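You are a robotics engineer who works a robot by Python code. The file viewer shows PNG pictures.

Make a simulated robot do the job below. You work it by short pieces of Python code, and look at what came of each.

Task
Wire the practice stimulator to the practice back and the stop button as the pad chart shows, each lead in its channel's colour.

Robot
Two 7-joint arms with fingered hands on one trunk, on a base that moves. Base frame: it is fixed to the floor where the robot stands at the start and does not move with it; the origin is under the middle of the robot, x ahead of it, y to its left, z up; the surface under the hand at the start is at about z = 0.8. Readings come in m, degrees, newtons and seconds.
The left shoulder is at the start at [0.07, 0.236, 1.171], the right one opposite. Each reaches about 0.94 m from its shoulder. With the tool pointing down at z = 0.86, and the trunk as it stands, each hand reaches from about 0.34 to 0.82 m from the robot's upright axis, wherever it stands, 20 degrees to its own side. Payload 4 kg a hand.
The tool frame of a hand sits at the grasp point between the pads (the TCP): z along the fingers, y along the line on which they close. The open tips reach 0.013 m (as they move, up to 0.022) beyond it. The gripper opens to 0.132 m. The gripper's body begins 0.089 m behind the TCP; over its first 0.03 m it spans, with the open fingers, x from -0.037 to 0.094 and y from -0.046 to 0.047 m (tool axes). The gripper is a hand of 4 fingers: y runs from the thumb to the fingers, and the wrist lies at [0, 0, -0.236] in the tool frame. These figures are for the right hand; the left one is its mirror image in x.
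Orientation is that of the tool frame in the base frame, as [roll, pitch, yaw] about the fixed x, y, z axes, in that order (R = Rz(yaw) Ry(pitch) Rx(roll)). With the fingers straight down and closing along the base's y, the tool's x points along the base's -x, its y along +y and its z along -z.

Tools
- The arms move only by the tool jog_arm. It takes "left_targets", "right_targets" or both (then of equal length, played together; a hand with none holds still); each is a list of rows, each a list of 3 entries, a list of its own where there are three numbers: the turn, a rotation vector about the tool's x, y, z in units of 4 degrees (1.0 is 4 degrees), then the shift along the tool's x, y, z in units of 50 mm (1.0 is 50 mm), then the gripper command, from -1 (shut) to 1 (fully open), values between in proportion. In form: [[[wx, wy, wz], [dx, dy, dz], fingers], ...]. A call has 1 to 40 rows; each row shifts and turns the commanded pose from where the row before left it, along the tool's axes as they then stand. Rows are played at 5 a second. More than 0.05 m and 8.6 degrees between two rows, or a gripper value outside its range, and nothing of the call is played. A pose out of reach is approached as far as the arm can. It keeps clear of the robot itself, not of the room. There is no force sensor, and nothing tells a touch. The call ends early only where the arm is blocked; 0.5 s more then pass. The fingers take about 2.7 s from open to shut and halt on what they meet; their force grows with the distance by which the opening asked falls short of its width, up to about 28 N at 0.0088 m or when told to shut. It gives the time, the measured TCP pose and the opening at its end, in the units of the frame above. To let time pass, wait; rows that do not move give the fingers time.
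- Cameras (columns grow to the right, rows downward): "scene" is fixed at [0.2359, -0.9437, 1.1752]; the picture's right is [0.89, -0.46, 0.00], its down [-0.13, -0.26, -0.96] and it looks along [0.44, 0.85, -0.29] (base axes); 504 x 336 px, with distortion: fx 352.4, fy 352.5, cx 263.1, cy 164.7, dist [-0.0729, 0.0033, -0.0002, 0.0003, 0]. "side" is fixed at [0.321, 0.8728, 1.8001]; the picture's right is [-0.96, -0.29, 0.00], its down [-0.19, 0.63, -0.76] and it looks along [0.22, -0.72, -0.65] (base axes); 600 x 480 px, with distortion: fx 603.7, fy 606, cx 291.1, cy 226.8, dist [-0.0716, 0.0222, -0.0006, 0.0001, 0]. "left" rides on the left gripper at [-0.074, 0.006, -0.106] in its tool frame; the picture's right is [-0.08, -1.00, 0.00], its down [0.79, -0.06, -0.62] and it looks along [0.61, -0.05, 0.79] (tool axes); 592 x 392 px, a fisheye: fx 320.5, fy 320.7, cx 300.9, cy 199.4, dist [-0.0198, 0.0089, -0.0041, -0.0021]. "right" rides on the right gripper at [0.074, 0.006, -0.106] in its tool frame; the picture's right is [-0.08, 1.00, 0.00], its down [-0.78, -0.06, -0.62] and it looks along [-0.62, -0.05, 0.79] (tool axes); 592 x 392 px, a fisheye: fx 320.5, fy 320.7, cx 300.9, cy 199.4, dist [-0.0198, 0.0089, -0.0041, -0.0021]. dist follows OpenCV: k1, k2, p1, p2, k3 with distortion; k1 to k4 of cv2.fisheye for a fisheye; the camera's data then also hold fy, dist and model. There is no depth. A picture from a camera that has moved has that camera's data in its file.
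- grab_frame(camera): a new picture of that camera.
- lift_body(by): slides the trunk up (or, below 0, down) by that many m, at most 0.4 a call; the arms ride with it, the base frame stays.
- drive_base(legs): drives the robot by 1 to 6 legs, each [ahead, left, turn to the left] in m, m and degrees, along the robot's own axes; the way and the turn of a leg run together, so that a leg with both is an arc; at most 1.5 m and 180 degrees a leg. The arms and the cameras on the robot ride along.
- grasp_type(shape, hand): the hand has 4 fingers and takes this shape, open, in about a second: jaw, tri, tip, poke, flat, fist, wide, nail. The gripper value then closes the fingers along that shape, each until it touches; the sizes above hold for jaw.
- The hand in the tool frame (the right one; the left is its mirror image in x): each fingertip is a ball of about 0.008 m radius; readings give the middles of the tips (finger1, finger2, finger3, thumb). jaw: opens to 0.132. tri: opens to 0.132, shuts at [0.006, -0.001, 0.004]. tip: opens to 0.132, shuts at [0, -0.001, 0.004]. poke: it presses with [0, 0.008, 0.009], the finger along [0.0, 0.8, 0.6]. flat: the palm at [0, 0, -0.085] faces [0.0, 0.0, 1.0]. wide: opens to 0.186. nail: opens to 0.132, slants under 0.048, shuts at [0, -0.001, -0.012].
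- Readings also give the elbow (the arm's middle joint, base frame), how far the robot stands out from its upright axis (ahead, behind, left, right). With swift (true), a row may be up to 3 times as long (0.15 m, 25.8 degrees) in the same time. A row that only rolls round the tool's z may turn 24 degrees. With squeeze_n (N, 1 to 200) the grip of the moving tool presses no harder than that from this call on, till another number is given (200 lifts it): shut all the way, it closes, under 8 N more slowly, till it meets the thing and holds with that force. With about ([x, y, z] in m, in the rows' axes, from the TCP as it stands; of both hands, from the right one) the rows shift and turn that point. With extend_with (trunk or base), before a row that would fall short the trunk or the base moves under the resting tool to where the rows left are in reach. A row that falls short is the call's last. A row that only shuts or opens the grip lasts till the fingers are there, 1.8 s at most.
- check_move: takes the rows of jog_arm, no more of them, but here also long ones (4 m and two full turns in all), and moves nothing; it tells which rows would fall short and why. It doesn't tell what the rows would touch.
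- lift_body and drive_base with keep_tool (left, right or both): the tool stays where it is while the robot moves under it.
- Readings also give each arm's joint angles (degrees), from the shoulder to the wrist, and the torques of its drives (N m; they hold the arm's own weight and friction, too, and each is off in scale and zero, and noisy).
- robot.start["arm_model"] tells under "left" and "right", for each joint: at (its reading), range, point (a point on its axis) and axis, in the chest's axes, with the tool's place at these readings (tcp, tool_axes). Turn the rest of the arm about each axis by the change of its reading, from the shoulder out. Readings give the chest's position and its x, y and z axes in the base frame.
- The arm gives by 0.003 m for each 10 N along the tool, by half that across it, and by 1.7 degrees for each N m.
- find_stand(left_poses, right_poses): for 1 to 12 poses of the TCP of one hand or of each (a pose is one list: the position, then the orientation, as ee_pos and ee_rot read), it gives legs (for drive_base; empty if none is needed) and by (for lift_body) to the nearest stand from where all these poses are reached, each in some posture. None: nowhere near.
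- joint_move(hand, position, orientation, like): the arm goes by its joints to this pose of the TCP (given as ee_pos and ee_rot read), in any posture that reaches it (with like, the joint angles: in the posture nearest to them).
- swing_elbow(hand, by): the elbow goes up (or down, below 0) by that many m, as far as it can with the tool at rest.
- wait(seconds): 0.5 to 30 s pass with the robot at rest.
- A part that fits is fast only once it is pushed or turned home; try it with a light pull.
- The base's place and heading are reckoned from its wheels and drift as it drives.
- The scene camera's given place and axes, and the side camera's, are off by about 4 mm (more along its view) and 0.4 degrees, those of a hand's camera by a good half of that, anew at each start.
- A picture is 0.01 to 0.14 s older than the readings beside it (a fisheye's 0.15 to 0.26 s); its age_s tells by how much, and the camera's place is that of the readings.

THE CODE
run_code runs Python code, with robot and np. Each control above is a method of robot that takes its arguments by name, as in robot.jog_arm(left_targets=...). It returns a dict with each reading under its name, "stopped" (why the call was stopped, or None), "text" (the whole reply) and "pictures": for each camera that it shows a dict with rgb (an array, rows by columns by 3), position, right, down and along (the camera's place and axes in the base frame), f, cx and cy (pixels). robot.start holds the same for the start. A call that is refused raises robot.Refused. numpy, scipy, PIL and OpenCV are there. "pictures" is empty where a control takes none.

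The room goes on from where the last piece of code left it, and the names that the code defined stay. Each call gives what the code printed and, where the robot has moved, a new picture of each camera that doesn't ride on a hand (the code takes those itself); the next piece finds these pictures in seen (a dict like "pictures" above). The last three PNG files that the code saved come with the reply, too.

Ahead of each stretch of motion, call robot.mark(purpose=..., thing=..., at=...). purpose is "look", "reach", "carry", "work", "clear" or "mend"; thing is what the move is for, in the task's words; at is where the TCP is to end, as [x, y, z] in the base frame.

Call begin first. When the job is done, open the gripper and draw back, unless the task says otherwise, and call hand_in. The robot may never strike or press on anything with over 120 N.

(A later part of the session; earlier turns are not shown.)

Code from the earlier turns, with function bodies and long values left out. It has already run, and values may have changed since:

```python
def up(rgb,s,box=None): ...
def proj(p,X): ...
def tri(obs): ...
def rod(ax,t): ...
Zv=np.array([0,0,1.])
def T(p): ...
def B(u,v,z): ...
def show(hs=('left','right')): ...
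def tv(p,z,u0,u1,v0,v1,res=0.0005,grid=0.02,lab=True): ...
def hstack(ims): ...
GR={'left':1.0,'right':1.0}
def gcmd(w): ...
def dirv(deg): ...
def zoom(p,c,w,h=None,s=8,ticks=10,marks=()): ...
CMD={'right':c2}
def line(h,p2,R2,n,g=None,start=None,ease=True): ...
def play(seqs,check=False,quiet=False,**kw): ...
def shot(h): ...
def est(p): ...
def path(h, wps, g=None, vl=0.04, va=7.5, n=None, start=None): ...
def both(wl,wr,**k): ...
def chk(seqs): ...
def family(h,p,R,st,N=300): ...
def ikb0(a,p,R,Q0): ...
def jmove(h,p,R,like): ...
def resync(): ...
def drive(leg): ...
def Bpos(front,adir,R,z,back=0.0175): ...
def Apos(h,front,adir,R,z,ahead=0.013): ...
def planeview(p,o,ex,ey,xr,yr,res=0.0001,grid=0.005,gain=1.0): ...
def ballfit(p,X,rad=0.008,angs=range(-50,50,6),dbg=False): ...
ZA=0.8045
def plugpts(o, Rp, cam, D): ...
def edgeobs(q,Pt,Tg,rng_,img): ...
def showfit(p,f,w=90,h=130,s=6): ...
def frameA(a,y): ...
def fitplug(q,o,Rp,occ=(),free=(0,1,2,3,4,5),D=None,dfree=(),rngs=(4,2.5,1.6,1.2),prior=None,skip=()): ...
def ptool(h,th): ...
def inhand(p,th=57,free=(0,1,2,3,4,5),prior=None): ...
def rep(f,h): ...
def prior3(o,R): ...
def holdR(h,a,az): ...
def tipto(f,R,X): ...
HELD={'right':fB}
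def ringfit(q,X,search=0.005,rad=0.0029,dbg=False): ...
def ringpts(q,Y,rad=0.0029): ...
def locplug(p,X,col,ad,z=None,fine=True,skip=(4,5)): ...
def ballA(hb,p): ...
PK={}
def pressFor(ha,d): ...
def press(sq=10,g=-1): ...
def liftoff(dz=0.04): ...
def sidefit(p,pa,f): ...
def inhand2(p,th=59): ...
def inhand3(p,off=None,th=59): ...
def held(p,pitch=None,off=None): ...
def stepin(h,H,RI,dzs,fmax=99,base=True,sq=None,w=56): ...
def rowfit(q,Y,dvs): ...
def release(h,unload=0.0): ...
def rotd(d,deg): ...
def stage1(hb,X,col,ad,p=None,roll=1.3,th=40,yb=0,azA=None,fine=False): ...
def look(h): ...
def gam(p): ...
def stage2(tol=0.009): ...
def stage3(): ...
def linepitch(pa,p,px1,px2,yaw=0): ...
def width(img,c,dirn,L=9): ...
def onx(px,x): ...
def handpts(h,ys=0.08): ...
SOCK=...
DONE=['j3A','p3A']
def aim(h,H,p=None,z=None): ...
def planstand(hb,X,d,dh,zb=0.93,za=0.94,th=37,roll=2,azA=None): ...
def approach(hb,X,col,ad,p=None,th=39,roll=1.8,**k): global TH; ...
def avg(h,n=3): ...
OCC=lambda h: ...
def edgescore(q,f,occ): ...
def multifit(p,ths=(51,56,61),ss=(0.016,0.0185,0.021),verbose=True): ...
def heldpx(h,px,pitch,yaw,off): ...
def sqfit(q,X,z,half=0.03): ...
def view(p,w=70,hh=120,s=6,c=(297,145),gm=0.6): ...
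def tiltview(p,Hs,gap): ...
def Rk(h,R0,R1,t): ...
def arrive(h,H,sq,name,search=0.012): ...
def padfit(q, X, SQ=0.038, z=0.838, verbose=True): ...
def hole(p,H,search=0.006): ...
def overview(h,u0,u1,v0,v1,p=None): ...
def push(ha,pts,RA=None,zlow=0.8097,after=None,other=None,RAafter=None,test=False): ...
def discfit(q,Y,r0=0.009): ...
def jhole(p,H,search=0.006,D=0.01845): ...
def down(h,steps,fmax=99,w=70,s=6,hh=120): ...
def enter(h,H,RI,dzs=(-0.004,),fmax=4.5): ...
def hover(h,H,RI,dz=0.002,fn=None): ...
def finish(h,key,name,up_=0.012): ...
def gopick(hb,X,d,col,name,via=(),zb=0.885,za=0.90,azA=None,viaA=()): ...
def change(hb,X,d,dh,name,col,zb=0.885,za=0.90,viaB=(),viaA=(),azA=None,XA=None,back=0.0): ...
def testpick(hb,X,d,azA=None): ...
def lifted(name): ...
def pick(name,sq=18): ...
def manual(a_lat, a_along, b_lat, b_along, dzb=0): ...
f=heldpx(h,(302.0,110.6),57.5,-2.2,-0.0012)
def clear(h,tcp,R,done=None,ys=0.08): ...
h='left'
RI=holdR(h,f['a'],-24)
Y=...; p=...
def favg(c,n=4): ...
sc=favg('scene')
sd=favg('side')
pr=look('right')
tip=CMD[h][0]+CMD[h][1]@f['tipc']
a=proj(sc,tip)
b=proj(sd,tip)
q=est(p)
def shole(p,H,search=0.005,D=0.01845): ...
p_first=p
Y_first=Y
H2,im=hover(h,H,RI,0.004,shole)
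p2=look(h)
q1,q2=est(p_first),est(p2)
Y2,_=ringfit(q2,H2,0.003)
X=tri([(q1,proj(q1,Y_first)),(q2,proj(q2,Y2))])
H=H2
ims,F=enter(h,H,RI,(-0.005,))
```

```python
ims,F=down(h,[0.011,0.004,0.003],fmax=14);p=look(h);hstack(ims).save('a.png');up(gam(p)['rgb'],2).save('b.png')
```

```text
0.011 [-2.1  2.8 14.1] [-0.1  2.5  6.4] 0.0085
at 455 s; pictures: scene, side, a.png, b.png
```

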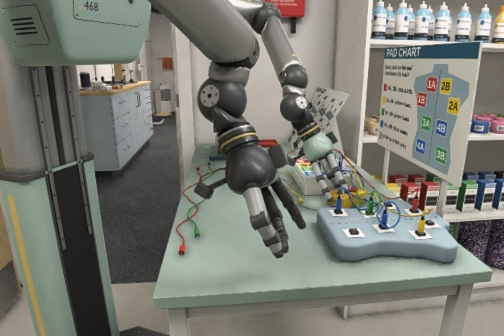

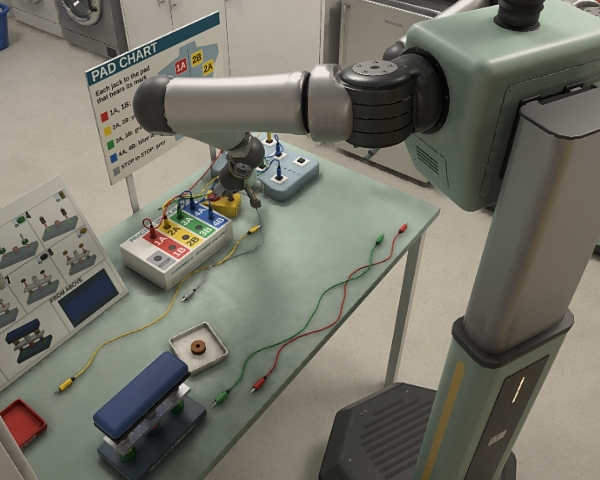

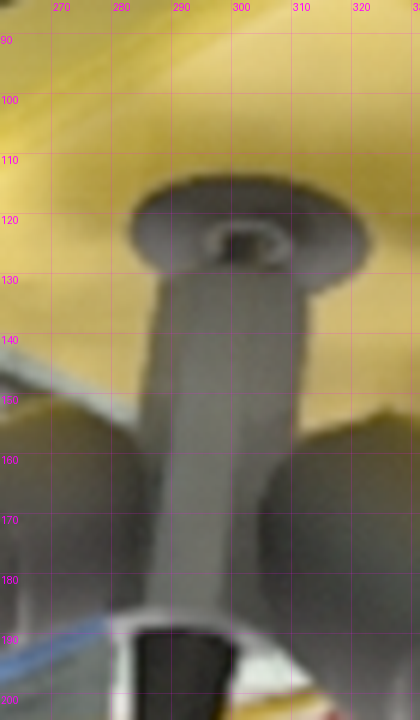

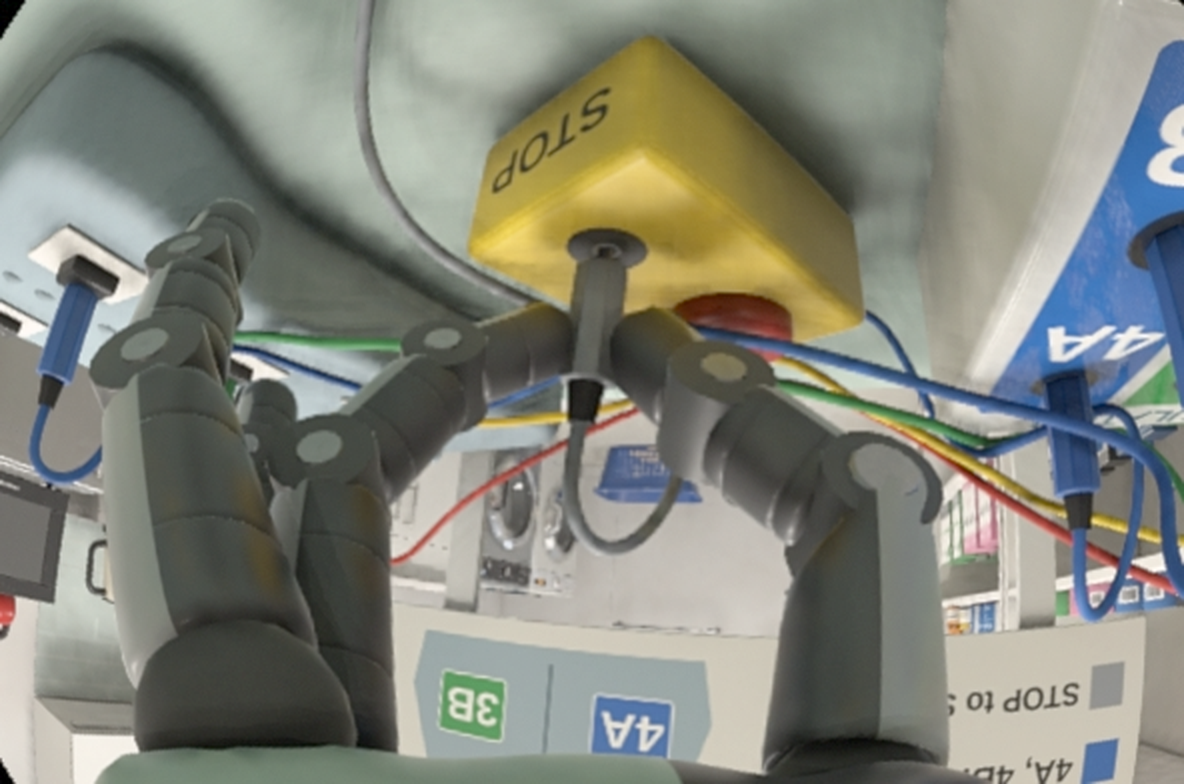

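```python
ims,F=down(h,[-RI[:,1]*0.0013-Zv*0.003],fmax=19);p=look(h);hstack(ims).save('a.png')
```

```text
[ 0.0009  0.0009 -0.003 ] [-1.3  0.6 10.2] [-0.2  1.3  4. ] 0.0086
at 456 s; pictures: scene, side, a.png
```

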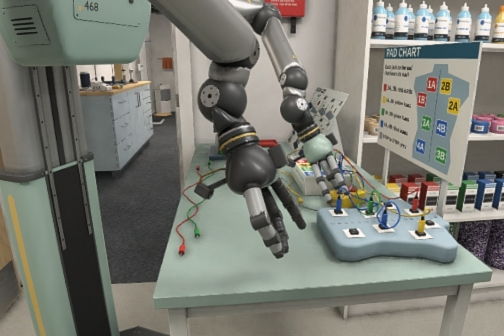

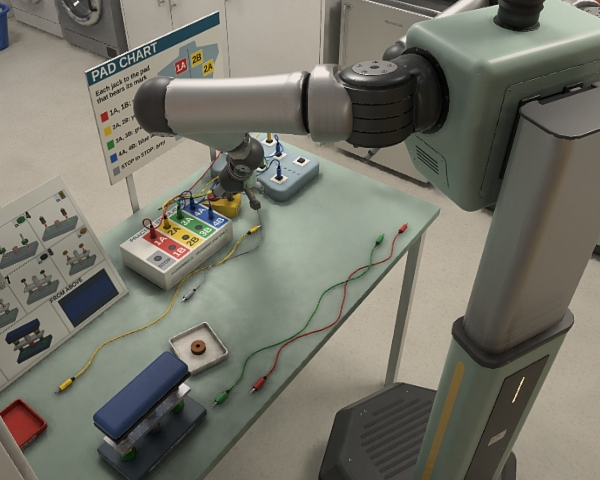

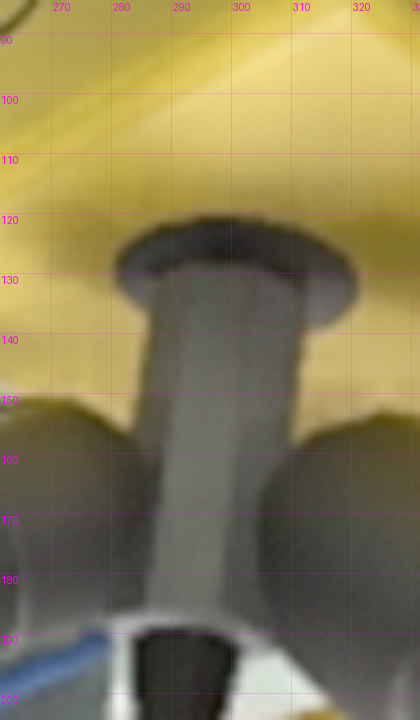

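```python
ims,F=down(h,[0.004,0.002],fmax=15);p=look(h);hstack(ims).save('a.png');up(gam(p)['rgb'],2).save('b.png')
```

```text
0.004 [-3.8  3.8 19.6] [0.3 1.5 8.1] 0.0096
at 457 s; pictures: scene, side, a.png, b.png
```

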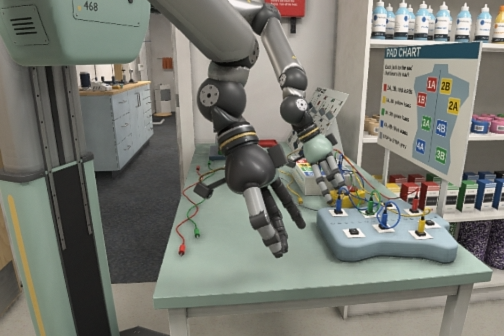

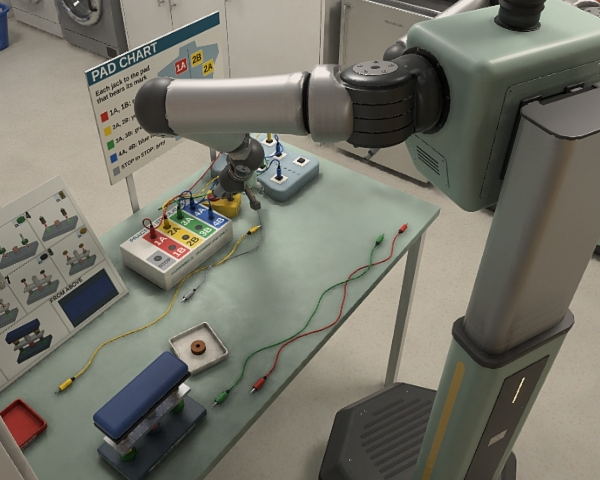

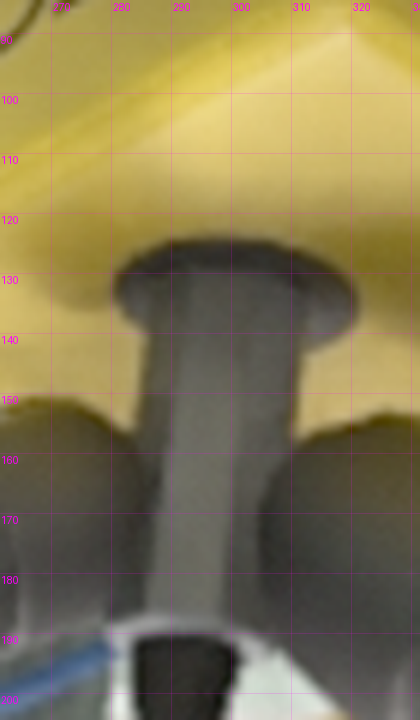

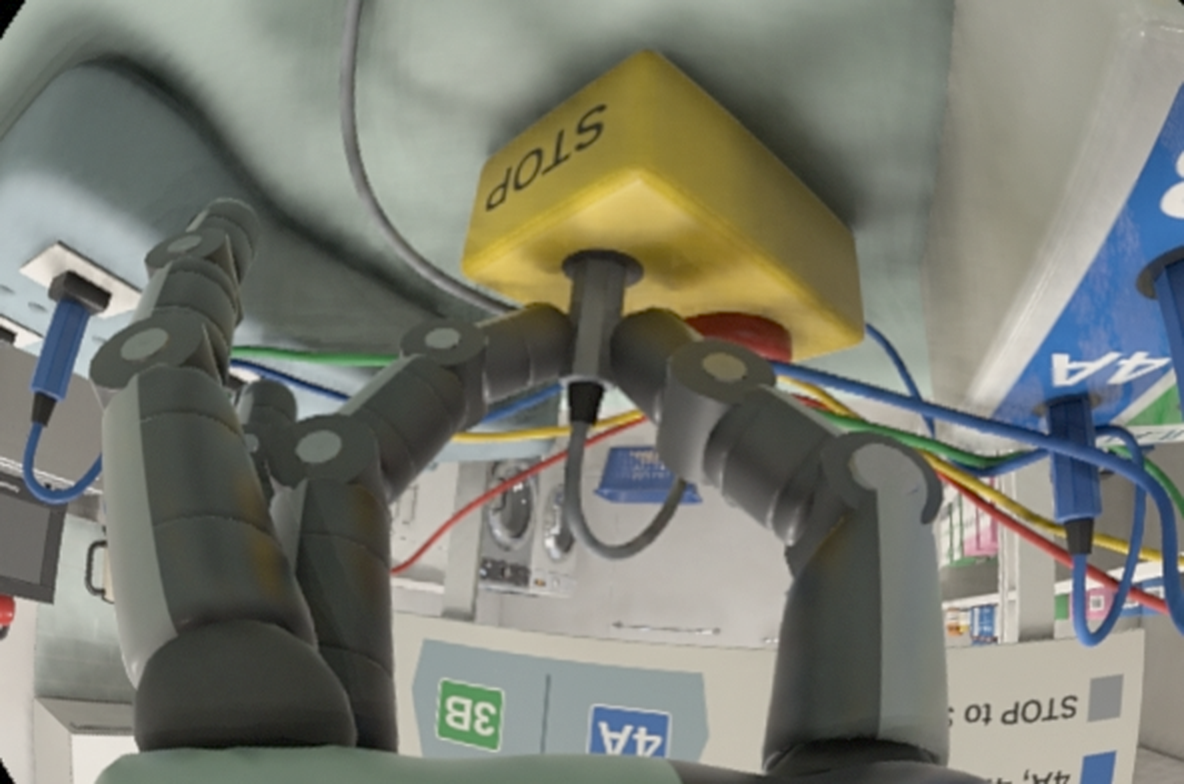

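```python
ims,F=down(h,[-0.0115]);hstack(ims).save('a.png');p=look(h);up(gam(p)['rgb'],2).save('b.png')
```

```text
-0.0115 [-2.7 -0.6 -3.9] [-0.1  0.5 -1.8] 0.0095
at 458 s; pictures: scene, side, a.png, b.png
```

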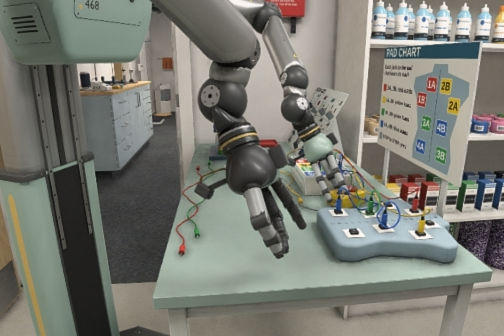

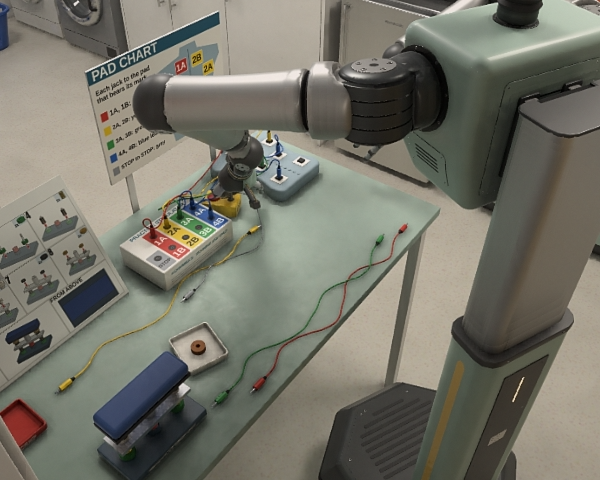

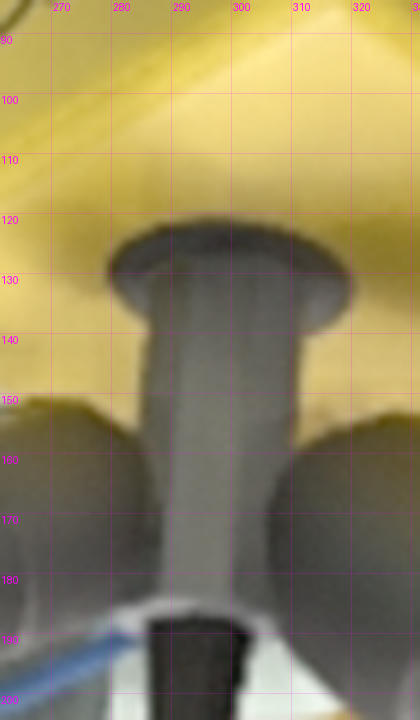

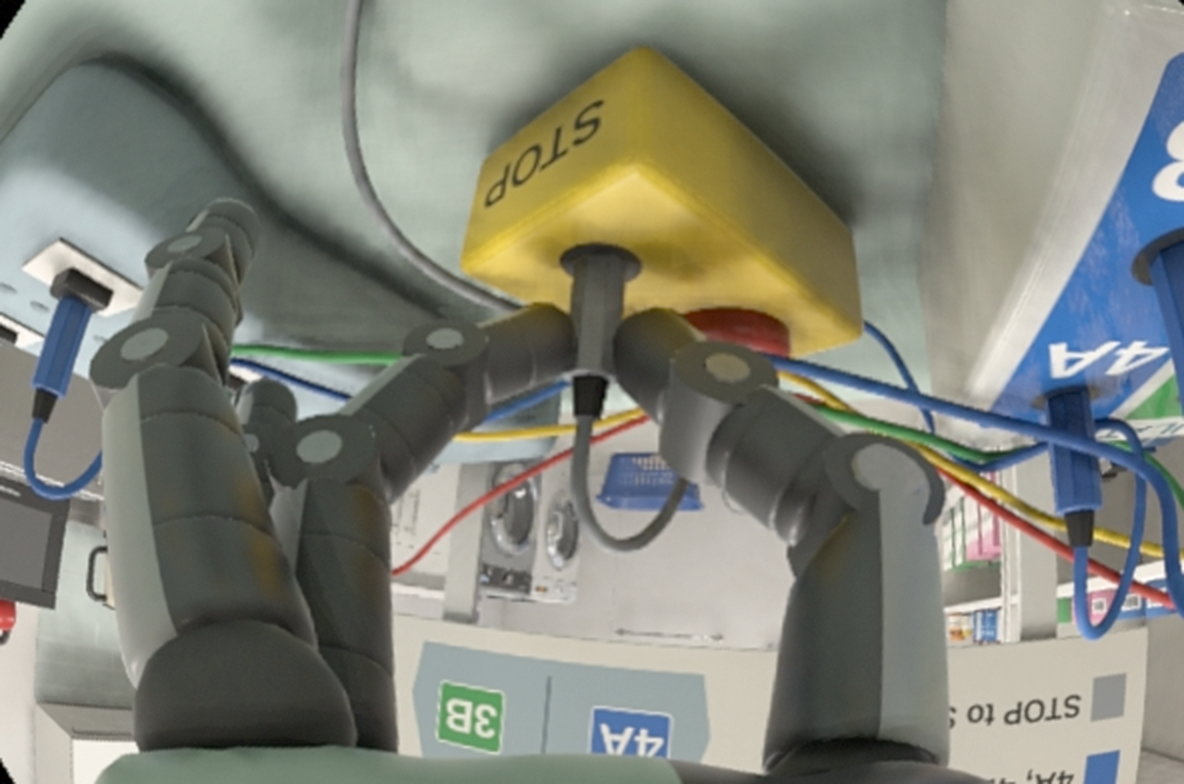

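```python
def release(h,unload=0.0,w=0.019,bk=None):
    p0,R0=CMD[h];back=-R0[:,2]*0.5+Zv*0.5 if bk is None else bk;g=gcmd(w);p0=p0+[0,0,unload]
    robot.mark(purpose='clear',thing=PK.get('name','lead'),at=(p0+back*0.06).round(3).tolist())
    r=play({h:[(p0,R0,GR[h])]+[(p0,R0,g)]*2+line(h,p0+back*0.06,R0,3,g,start=(p0,R0),ease=False)},quiet=True);p=shot(h);return shot(h)
PK['name']='grey lead';p=release(h,-0.002,0.0165);DONE.append('pS');SOCK['pS']=(0.8547,0.0375,0.833)
p=look(h);up(gam(p)['rgb'],2).save('a.png')
sd=favg('side');sc=favg('scene')
tv(sd,0.804,0.40,1.0,-0.32,0.72,0.0008,0.05).save('b.png')
```

```text
at 460 s; pictures: scene, side, a.png, b.png
```

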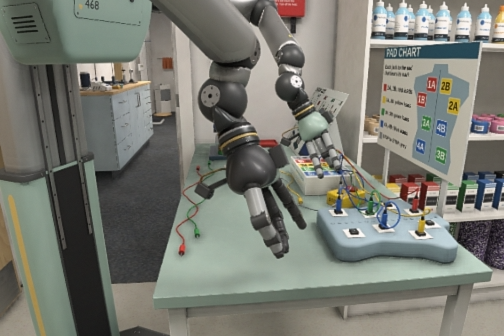

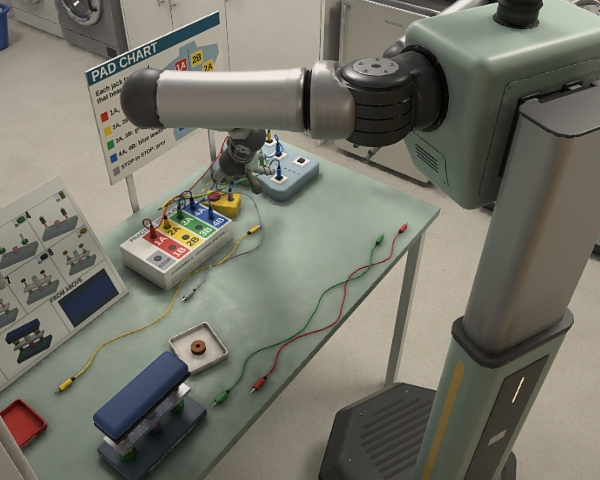

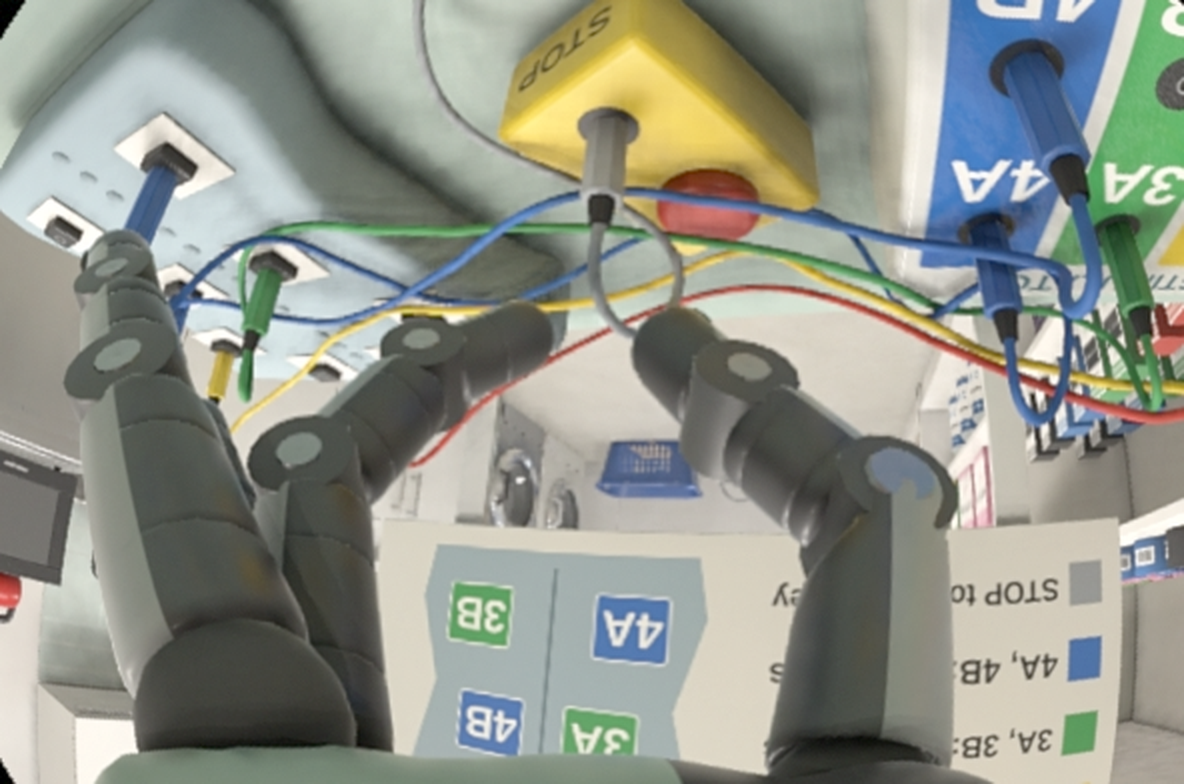

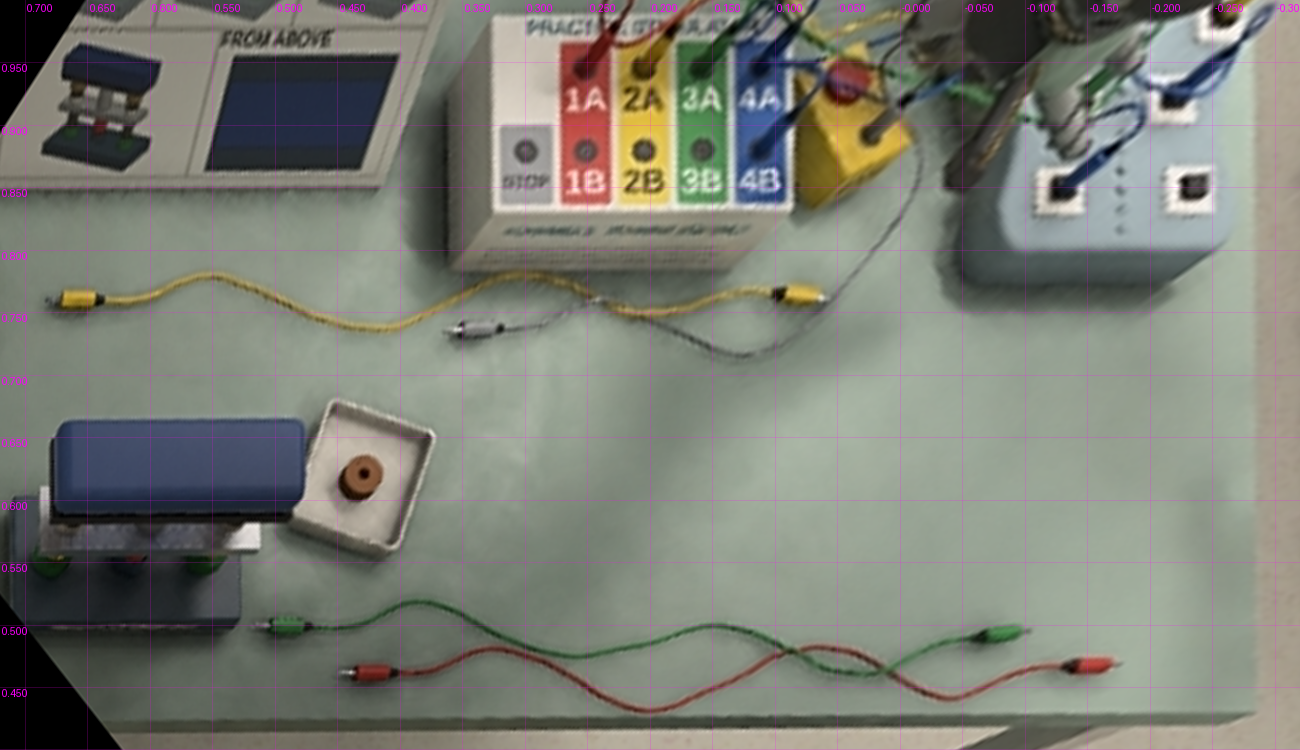

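```python
X=B(0.483,-0.079,ZA);d=dirv(-82)
print(testpick('left',X,d))
for azA in(-10,10,25): print(azA,testpick('left',X,d,azA)[:200])
show()
```

```text
every row is in reach
-10 every row is in reach
10 every row is in reach
25 every row is in reach
left uvz [0.8381 0.0485 0.9131] rot [177.3, -33.0, -43.0] w 0.0155 q [86.4, 55.7, -121.2, 110.9, -32.0, -37.2, 42.4]
right uvz [ 0.6202 -0.3629  0.9213] rot [-157.7, 26.1, 146.8] w 0.0182 q [88.1, 22.7, -120.1, 105.1, -75.2, -40.7, 79.4]
t 460.0 base [0.2055, -0.0308, -46.3] chest [0.208  0.0449 1.3625]
at 460 s; pictures: scene, side
```

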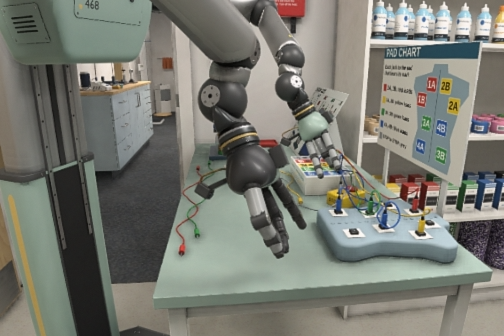

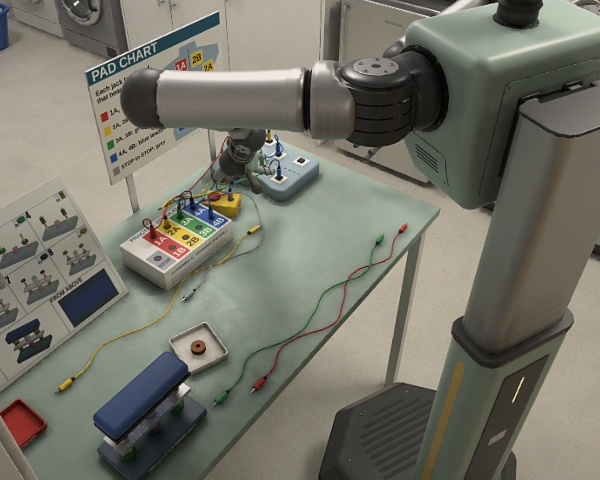

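```python
RA=pressFor('right',d);a=Apos('right',X+d*0.0134,d,RA,0.81)
for k,(P_,r) in handpts('right').items(): print(k,T(a+RA@P_[0]).round(3))
res=gopick('left',X,d,'g','green lead 3B',via=[(B(0.76,0.04,0.935),0.15),(B(0.6,-0.02,0.925),0.7)])
```

```text
thumb [ 0.529 -0.21   0.846]
f2 [ 0.527 -0.187  0.837]
spare_lo [ 0.497 -0.129  0.805]
spare_hi [ 0.536 -0.116  0.825]
cam [ 0.408 -0.187  0.898]
20 every row is in reach
left err mm [-0.8  0.8 -4.2] deg [-0.54 -0.14  0.42] w 0.017 q [  47.   48. -115.  133.   10.  -52.  137.]
right err mm [ 0.9 -1.7  0.7] deg [ 0.01  0.01 -0.19] w 0.0182 q [  96.   -0. -135.  132.  -76.  -50.   98.]
 plug [ 0.4802 -0.0857  0.8045] dir -83.4 size [11.4 26.9] rms None
at 465 s; pictures: scene, side, a.png
```

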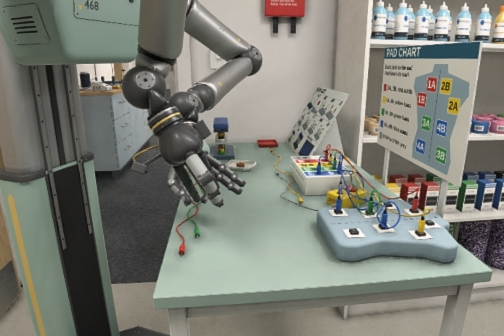

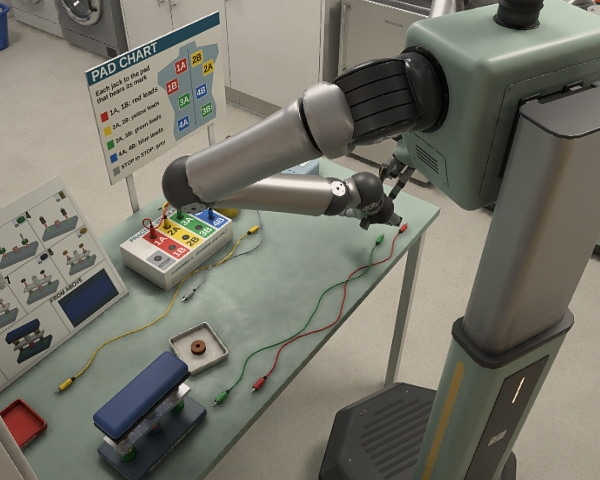

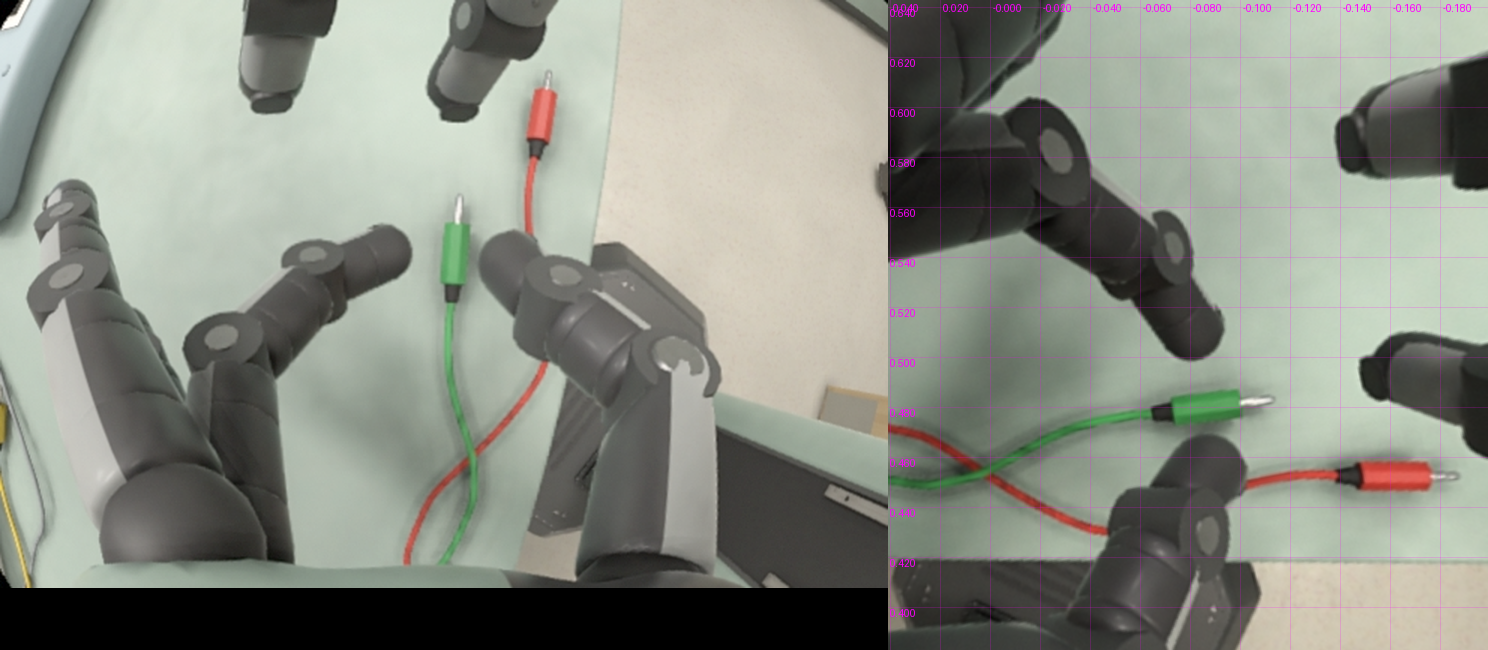

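```python
p,C,d2=res
ok=approach('left',C,'g',d2,p);print(ok);show()
```

```text
plug [ 0.4802 -0.0856  0.8045] dir -83.0 size [11.4 27. ] rms None
 plug [ 0.4789 -0.0847  0.8045] dir -82.9 size [11.5 27.6] rms 0.46
 ball off mm [-2.2  0.8]
 F [-0.6  0.2  8.7] dz [np.float64(0.1), np.float64(-1.6)]
 plug [ 0.4802 -0.083   0.8045] dir -82.8 size [11.8 27. ] rms 0.6
 ball off mm [-1.   0.4]
 corr B [ 1.4  1.7 -0. ] A [0.3 1.5 0. ]
True
left uvz [ 0.4783 -0.0773  0.8148] rot [177.6, 39.5, 75.1] w 0.018 q [42.8, 43.2, -116.8, 120.7, 15.6, -43.6, 134.1]
right uvz [ 0.521  -0.2036  0.852 ] rot [-157.6, 26.0, 176.9] w 0.0182 q [83.4, 0.8, -138.9, 119.4, -69.8, -58.2, 88.8]
t 468.1 base [0.2055, -0.0308, -46.3] chest [0.2059 0.0461 1.3585]
at 468 s; pictures: scene, side, a.png
```

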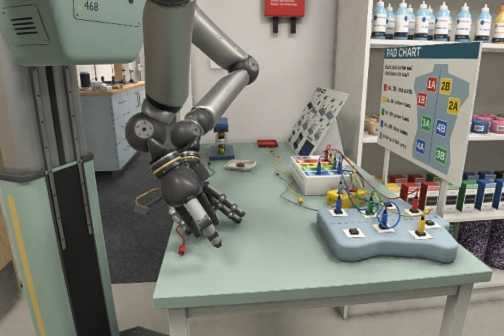

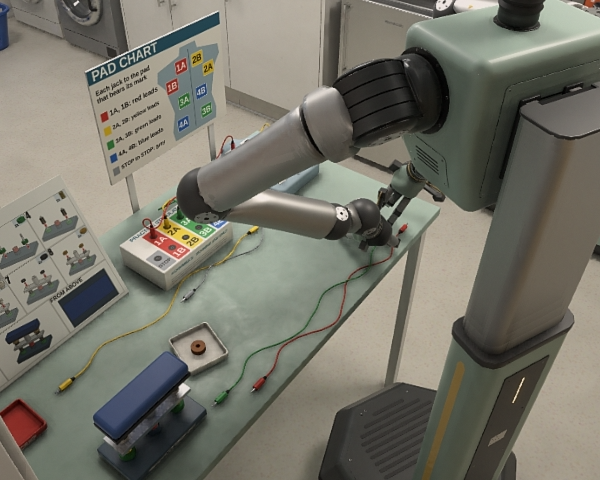

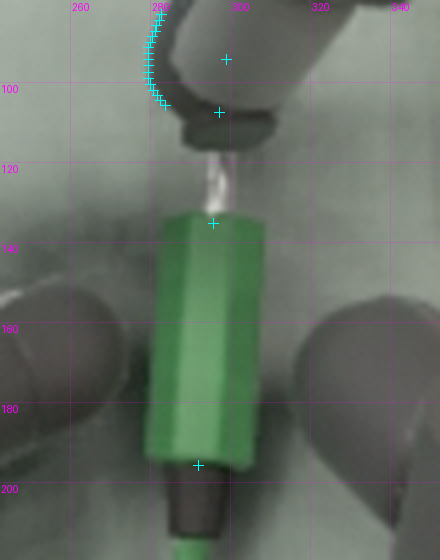

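```python
pick('green lead 3B')
```

```text
right err mm [-0.2 -2.  -0.5] deg [-0.    0.16 -0.07] w 0.0182 q [  81.    4. -137.  118.  -70.  -60.   85.]
left err mm [ 0.5 -0.2 -0.2] deg [-0.26 -0.42  0.01] w 0.0071 q [  43.   44. -117.  121.   16.  -44.  134.]
[[-0.0235, 0.0959, -0.0058], [-0.0004, 0.0098, 0.0052], [0.0231, 0.0927, -0.0044], [-0.0003, -0.0131, 0.0028]]
 s 20.9 off -0.5
pitch 60.6 yaw 3.2 pinch in plug frame mm [-20.6   1.1   0.7] tip [-16.4   0.8  35. ] rms 0.4 sd [0.8 0.1 1.  1.3 1.2 0.3]
right err mm [ 0.1  0.4 -0.2] deg [ 0.01  0.09 -0.24] w 0.0182 q [  95.   -4. -136.  130.  -76.  -50.  102.]
left err mm [-0.1  1.3 -3. ] deg [-0.44 -0.13  0.17] w 0.0064 q [  46.   46. -116.  128.   12.  -48.  136.]
[[-0.0229, 0.0776, 0.0047], [-0.0004, 0.0098, 0.0052], [0.0229, 0.0834, 0.0019], [-0.0005, -0.0137, 0.0034]]
pitch 58.6 yaw -0.3 pinch in plug frame mm [-21.4   0.6   1.7] tip [-17.   -0.9  35.5] rms 0.16 sd [0.4 0.1 0.6 0.8 0.7 0.2]
pitch 58.6 yaw -0.4 pinch in plug frame mm [-17.    0.3   5.3] tip [-11.7  -1.3  33.6] rms 0.29 sd [0.1 0.1 1.2 0.9]
tipc [-0.0165 -0.0009  0.0326]
0.805 pitch 57.5 yaw -0.5 pinch in plug frame mm [-19.6   0.7  -0.6] tip [-18.6  -0.9  32.5] rms 0.34 sd [0.4 0.1 0.6 0.8 0.8 0.2]
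0.804 pitch 57.3 yaw -0.5 pinch in plug frame mm [-19.6   0.7  -0.6] tip [-18.6  -0.9  32.4] rms 0.35 sd [0.4 0.1 0.6 0.8 0.9 0.2]
0.799 pitch 58.6 yaw -0.3 pinch in plug frame mm [-21.4   0.6   1.7] tip [-17.   -1.   35.6] rms 0.22 sd [0.4 0.1 0.6 0.8 0.7 0.2]
0.799 pitch 58.8 yaw -0.3 pinch in plug frame mm [-21.3   0.6   1.5] tip [-17.   -1.   35.4] rms 0.24 sd [0.4 0.1 0.6 0.8 0.8 0.2]
at 472 s; pictures: scene, side, a.png, b.png
```

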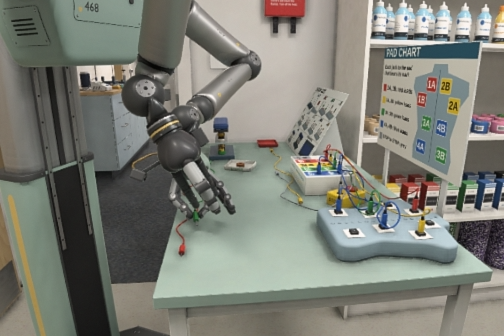

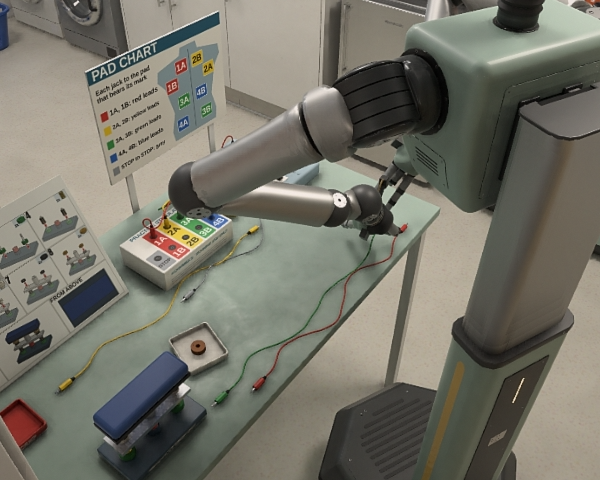

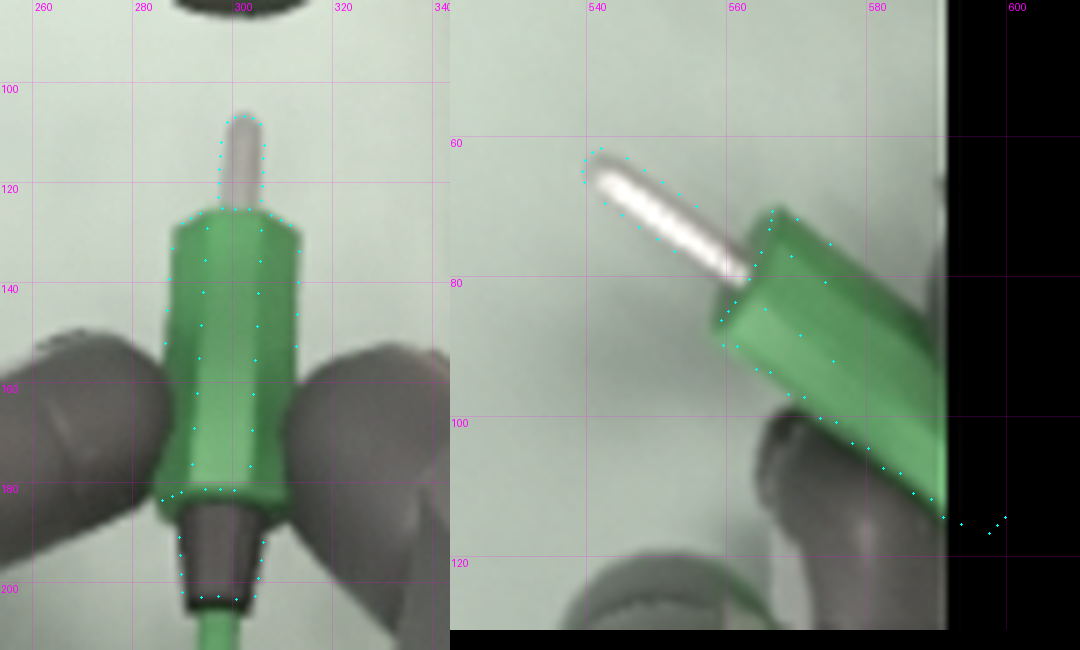

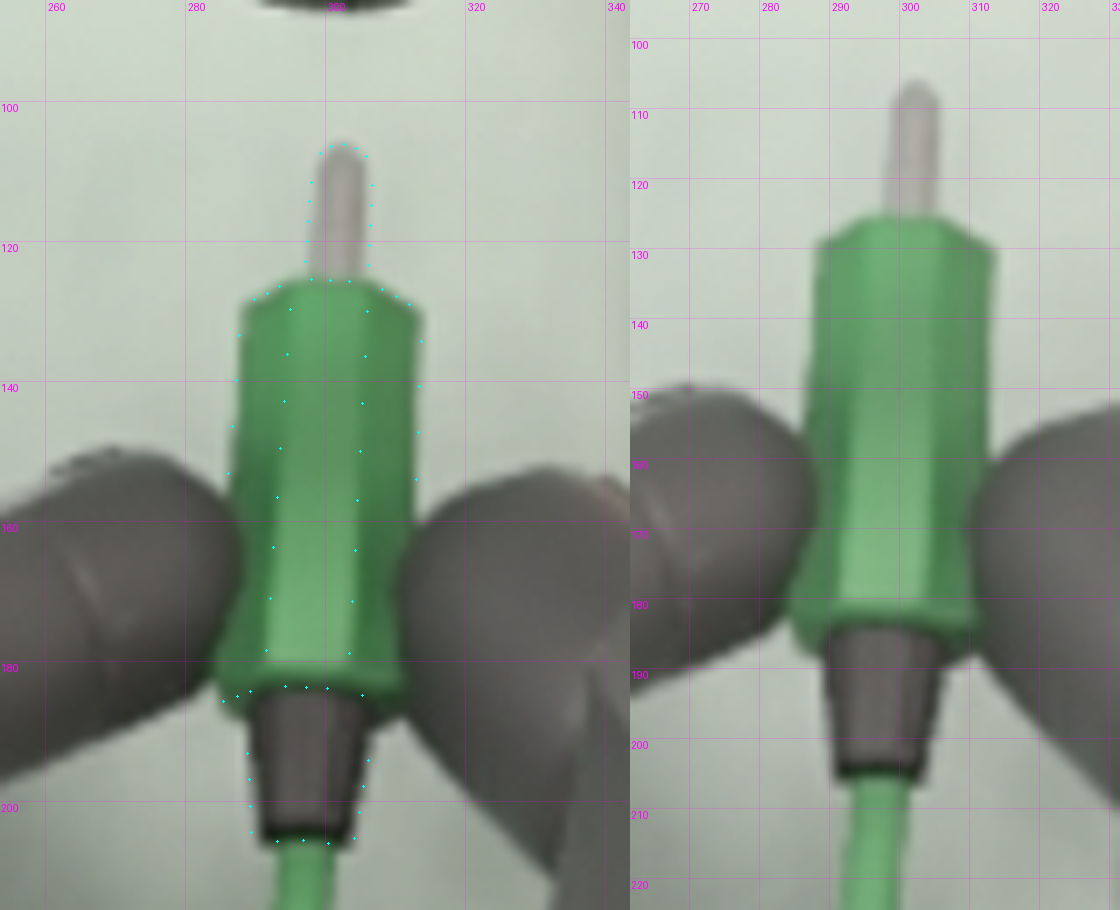

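```python
h='left';f=heldpx(h,(302.4,109.8),58,-0.4,-0.0012);HELD[h]=f
R0=CMD[h][1];Rd=rod(Zv,np.radians(3))@R0
wl=[(B(0.56,-0.16,0.86),R0),(B(0.64,-0.275,0.862),Rd)]
Rr=rod(Zv,np.radians(-25))@CMD['right'][1]
wr=[(B(0.575,-0.30,0.935),Rk('right',CMD['right'][1],Rr,0.5)),(B(0.62,-0.42,0.94),Rr)]
sq=both(wl,wr,vl=0.03);t=chk(sq);print(len(sq[h]),t)
if t.startswith('every'):
    robot.mark(purpose='carry',thing='green lead 3B',at=wl[-1][0].round(3).tolist())
    r=play({k:v+v[-1:] for k,v in sq.items()})
    sd=favg('side');tv(sd,0.804,0.40,1.0,-0.32,0.72,0.0008,0.05).save('b.png');p=look(h);hstack([up(gam(p)['rgb'],1.5),view(p,70,130,5,(297,160))]).save('a.png')
```

```text
tipc [-16.7  -1.   33.5]
11 every row is in reach
left err mm [ 1.8  0.3 -2.9] deg [-0.17 -0.33  0.24] w 0.0064 q [ 46.  22. -80.  91. -31. -36. 154.]
right err mm [-0.1 -1.4  2.2] deg [-0.16  0.01  0.09] w 0.0182 q [  94.   33. -124.  108.  -63.  -40.   61.]
at 475 s; pictures: scene, side, b.png, a.png
```

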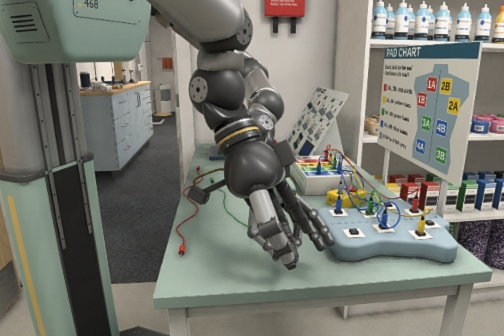

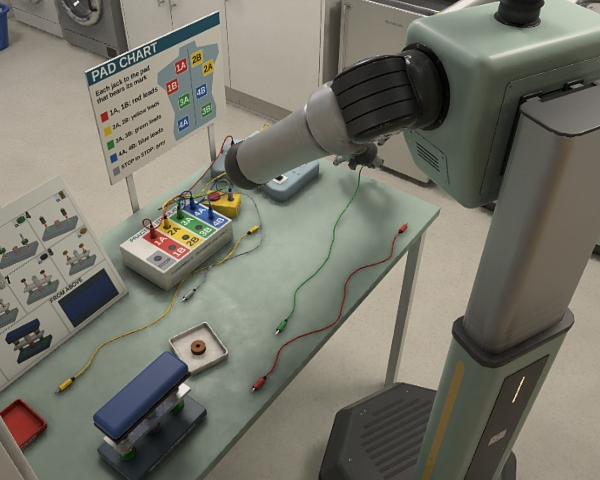

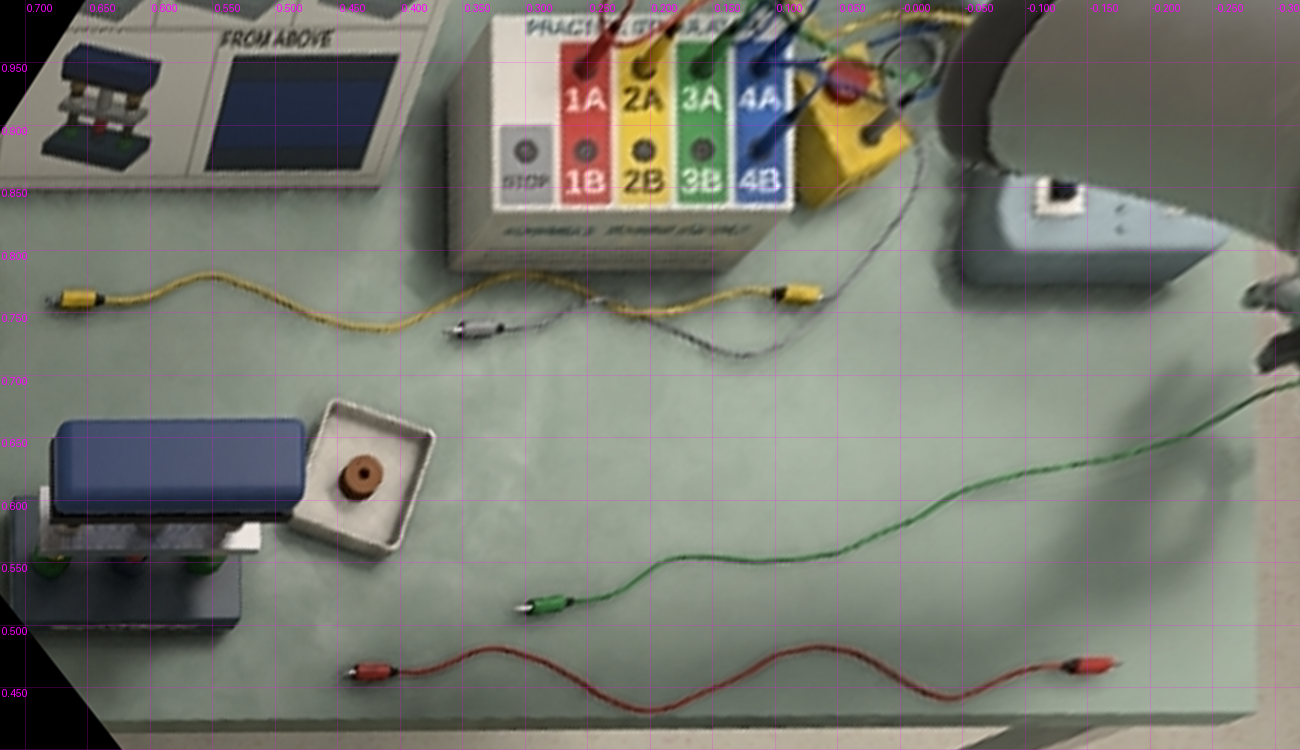

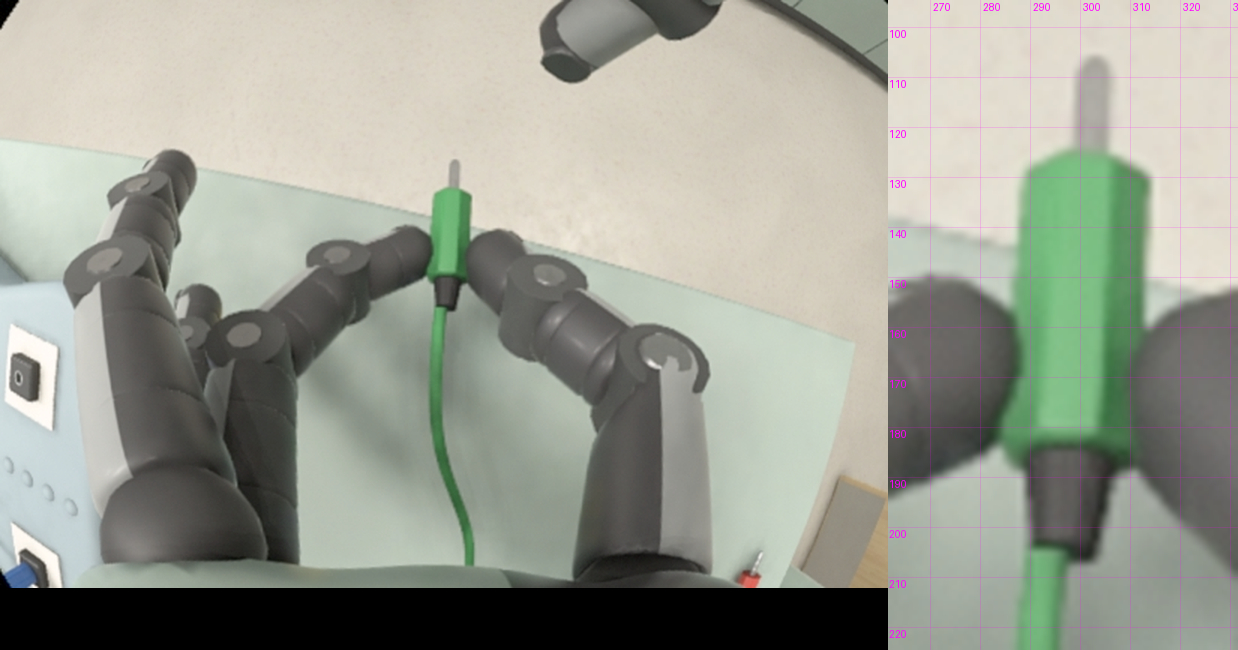

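```python
f=heldpx(h,(302.8,109.4),58,-0.3,-0.0012);HELD[h]=f
H=B(*SOCK['j3B'])
for az in(-55,-50,-45,-40,-35,-30,-25,-20,-10):
    RI=holdR(h,f['a'],az);print(az,clear(h,tipto(f,RI,H-[0,0,0.014]),RI))
```

```text
tipc [-16.8  -1.2  33.7]
-55 thumb 13(stim) | f2 13(stim) | spare_lo 24(stim) | spare_hi 28(stim) | cam 59(stim)
-50 thumb 13(stim) | f2 13(stim) | spare_lo 22(stim) | spare_hi 27(stim) | cam 62(stim)
-45 thumb 13(stim) | f2 13(stim) | spare_lo 18(stim) | spare_hi 27(stim) | cam 65(stim)
-40 thumb 13(stim) | f2 13(stim) | spare_lo 15(stim) | spare_hi 27(stim) | cam 69(stim)
-35 thumb 13(stim) | f2 13(stim) | spare_lo 11(stim) | spare_hi 27(stim) | cam 72(stim)
-30 thumb 13(stim) | f2 13(stim) | spare_lo 7(stim) | spare_hi 27(stim) | cam 75(stim)
-25 thumb 13(stim) | f2 13(stim) | spare_lo 4(stim) | spare_hi 27(j4B) | cam 78(stim)
-20 thumb 13(stim) | f2 12(j4B) | spare_lo 3(stim) | spare_hi 25(j4B) | cam 81(stim)
-10 thumb 13(stim) | f2 7(j4B) | spare_lo 3(stim) | spare_hi 23(j4B) | cam 84(stim)
at 475 s; pictures: none, as the robot has not moved
```

```python
RI=holdR(h,f['a'],-34);R0=CMD[h][1]
end=tipto(f,RI,H+[0,0,0.032])
wps=[(B(0.655,-0.12,0.93),Rk(h,R0,RI,0.3)),(B(0.71,0.09,0.96),Rk(h,R0,RI,0.8)),(end+B(-0.02,0.0,0.022),RI),(end,RI)]
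sq={h:path(h,wps,vl=0.045)}
for s in sq[h][-6:]: print(T(s[0]).round(3),clear(h,s[0],s[1]))
t=chk(sq);print(len(sq[h]),t)
if t.startswith('every'): p,Y=arrive(h,H,sq,'green lead 3B',search=0.010)
```

```text
[0.717 0.103 0.96 ] thumb 100(stim) | f2 110(stim) | spare_lo 158(back) | spare_hi 158(back) | cam 209(stim)
[0.732 0.126 0.959] thumb 91(j4B) | f2 101(stim) | spare_lo 140(stim) | spare_hi 143(stim) | cam 195(stim)
[0.75  0.149 0.958] thumb 77(j4B) | f2 86(j4B) | spare_lo 118(stim) | spare_hi 125(stim) | cam 179(stim)
[0.774 0.175 0.955] thumb 68(j4B) | f2 69(j4B) | spare_lo 96(stim) | spare_hi 103(j4B) | cam 159(stim)
[0.809 0.192 0.943] thumb 61(j4B) | f2 50(j4B) | spare_lo 67(stim) | spare_hi 67(j4B) | cam 130(stim)
[0.819 0.191 0.929] thumb 52(j4B) | f2 36(j4B) | spare_lo 51(stim) | spare_hi 52(j4B) | cam 113(stim)
22 every row is in reach
left err mm [ 0.7  0.6 -0.5] deg [ 0.12  0.6  -0.26] w 0.0062 q [ 58.  85. -91. 118. -28. -25.   8.]
ring [0.8236 0.1865 0.8575] 0.9
at 481 s; pictures: scene, side, a.png, b.png
```

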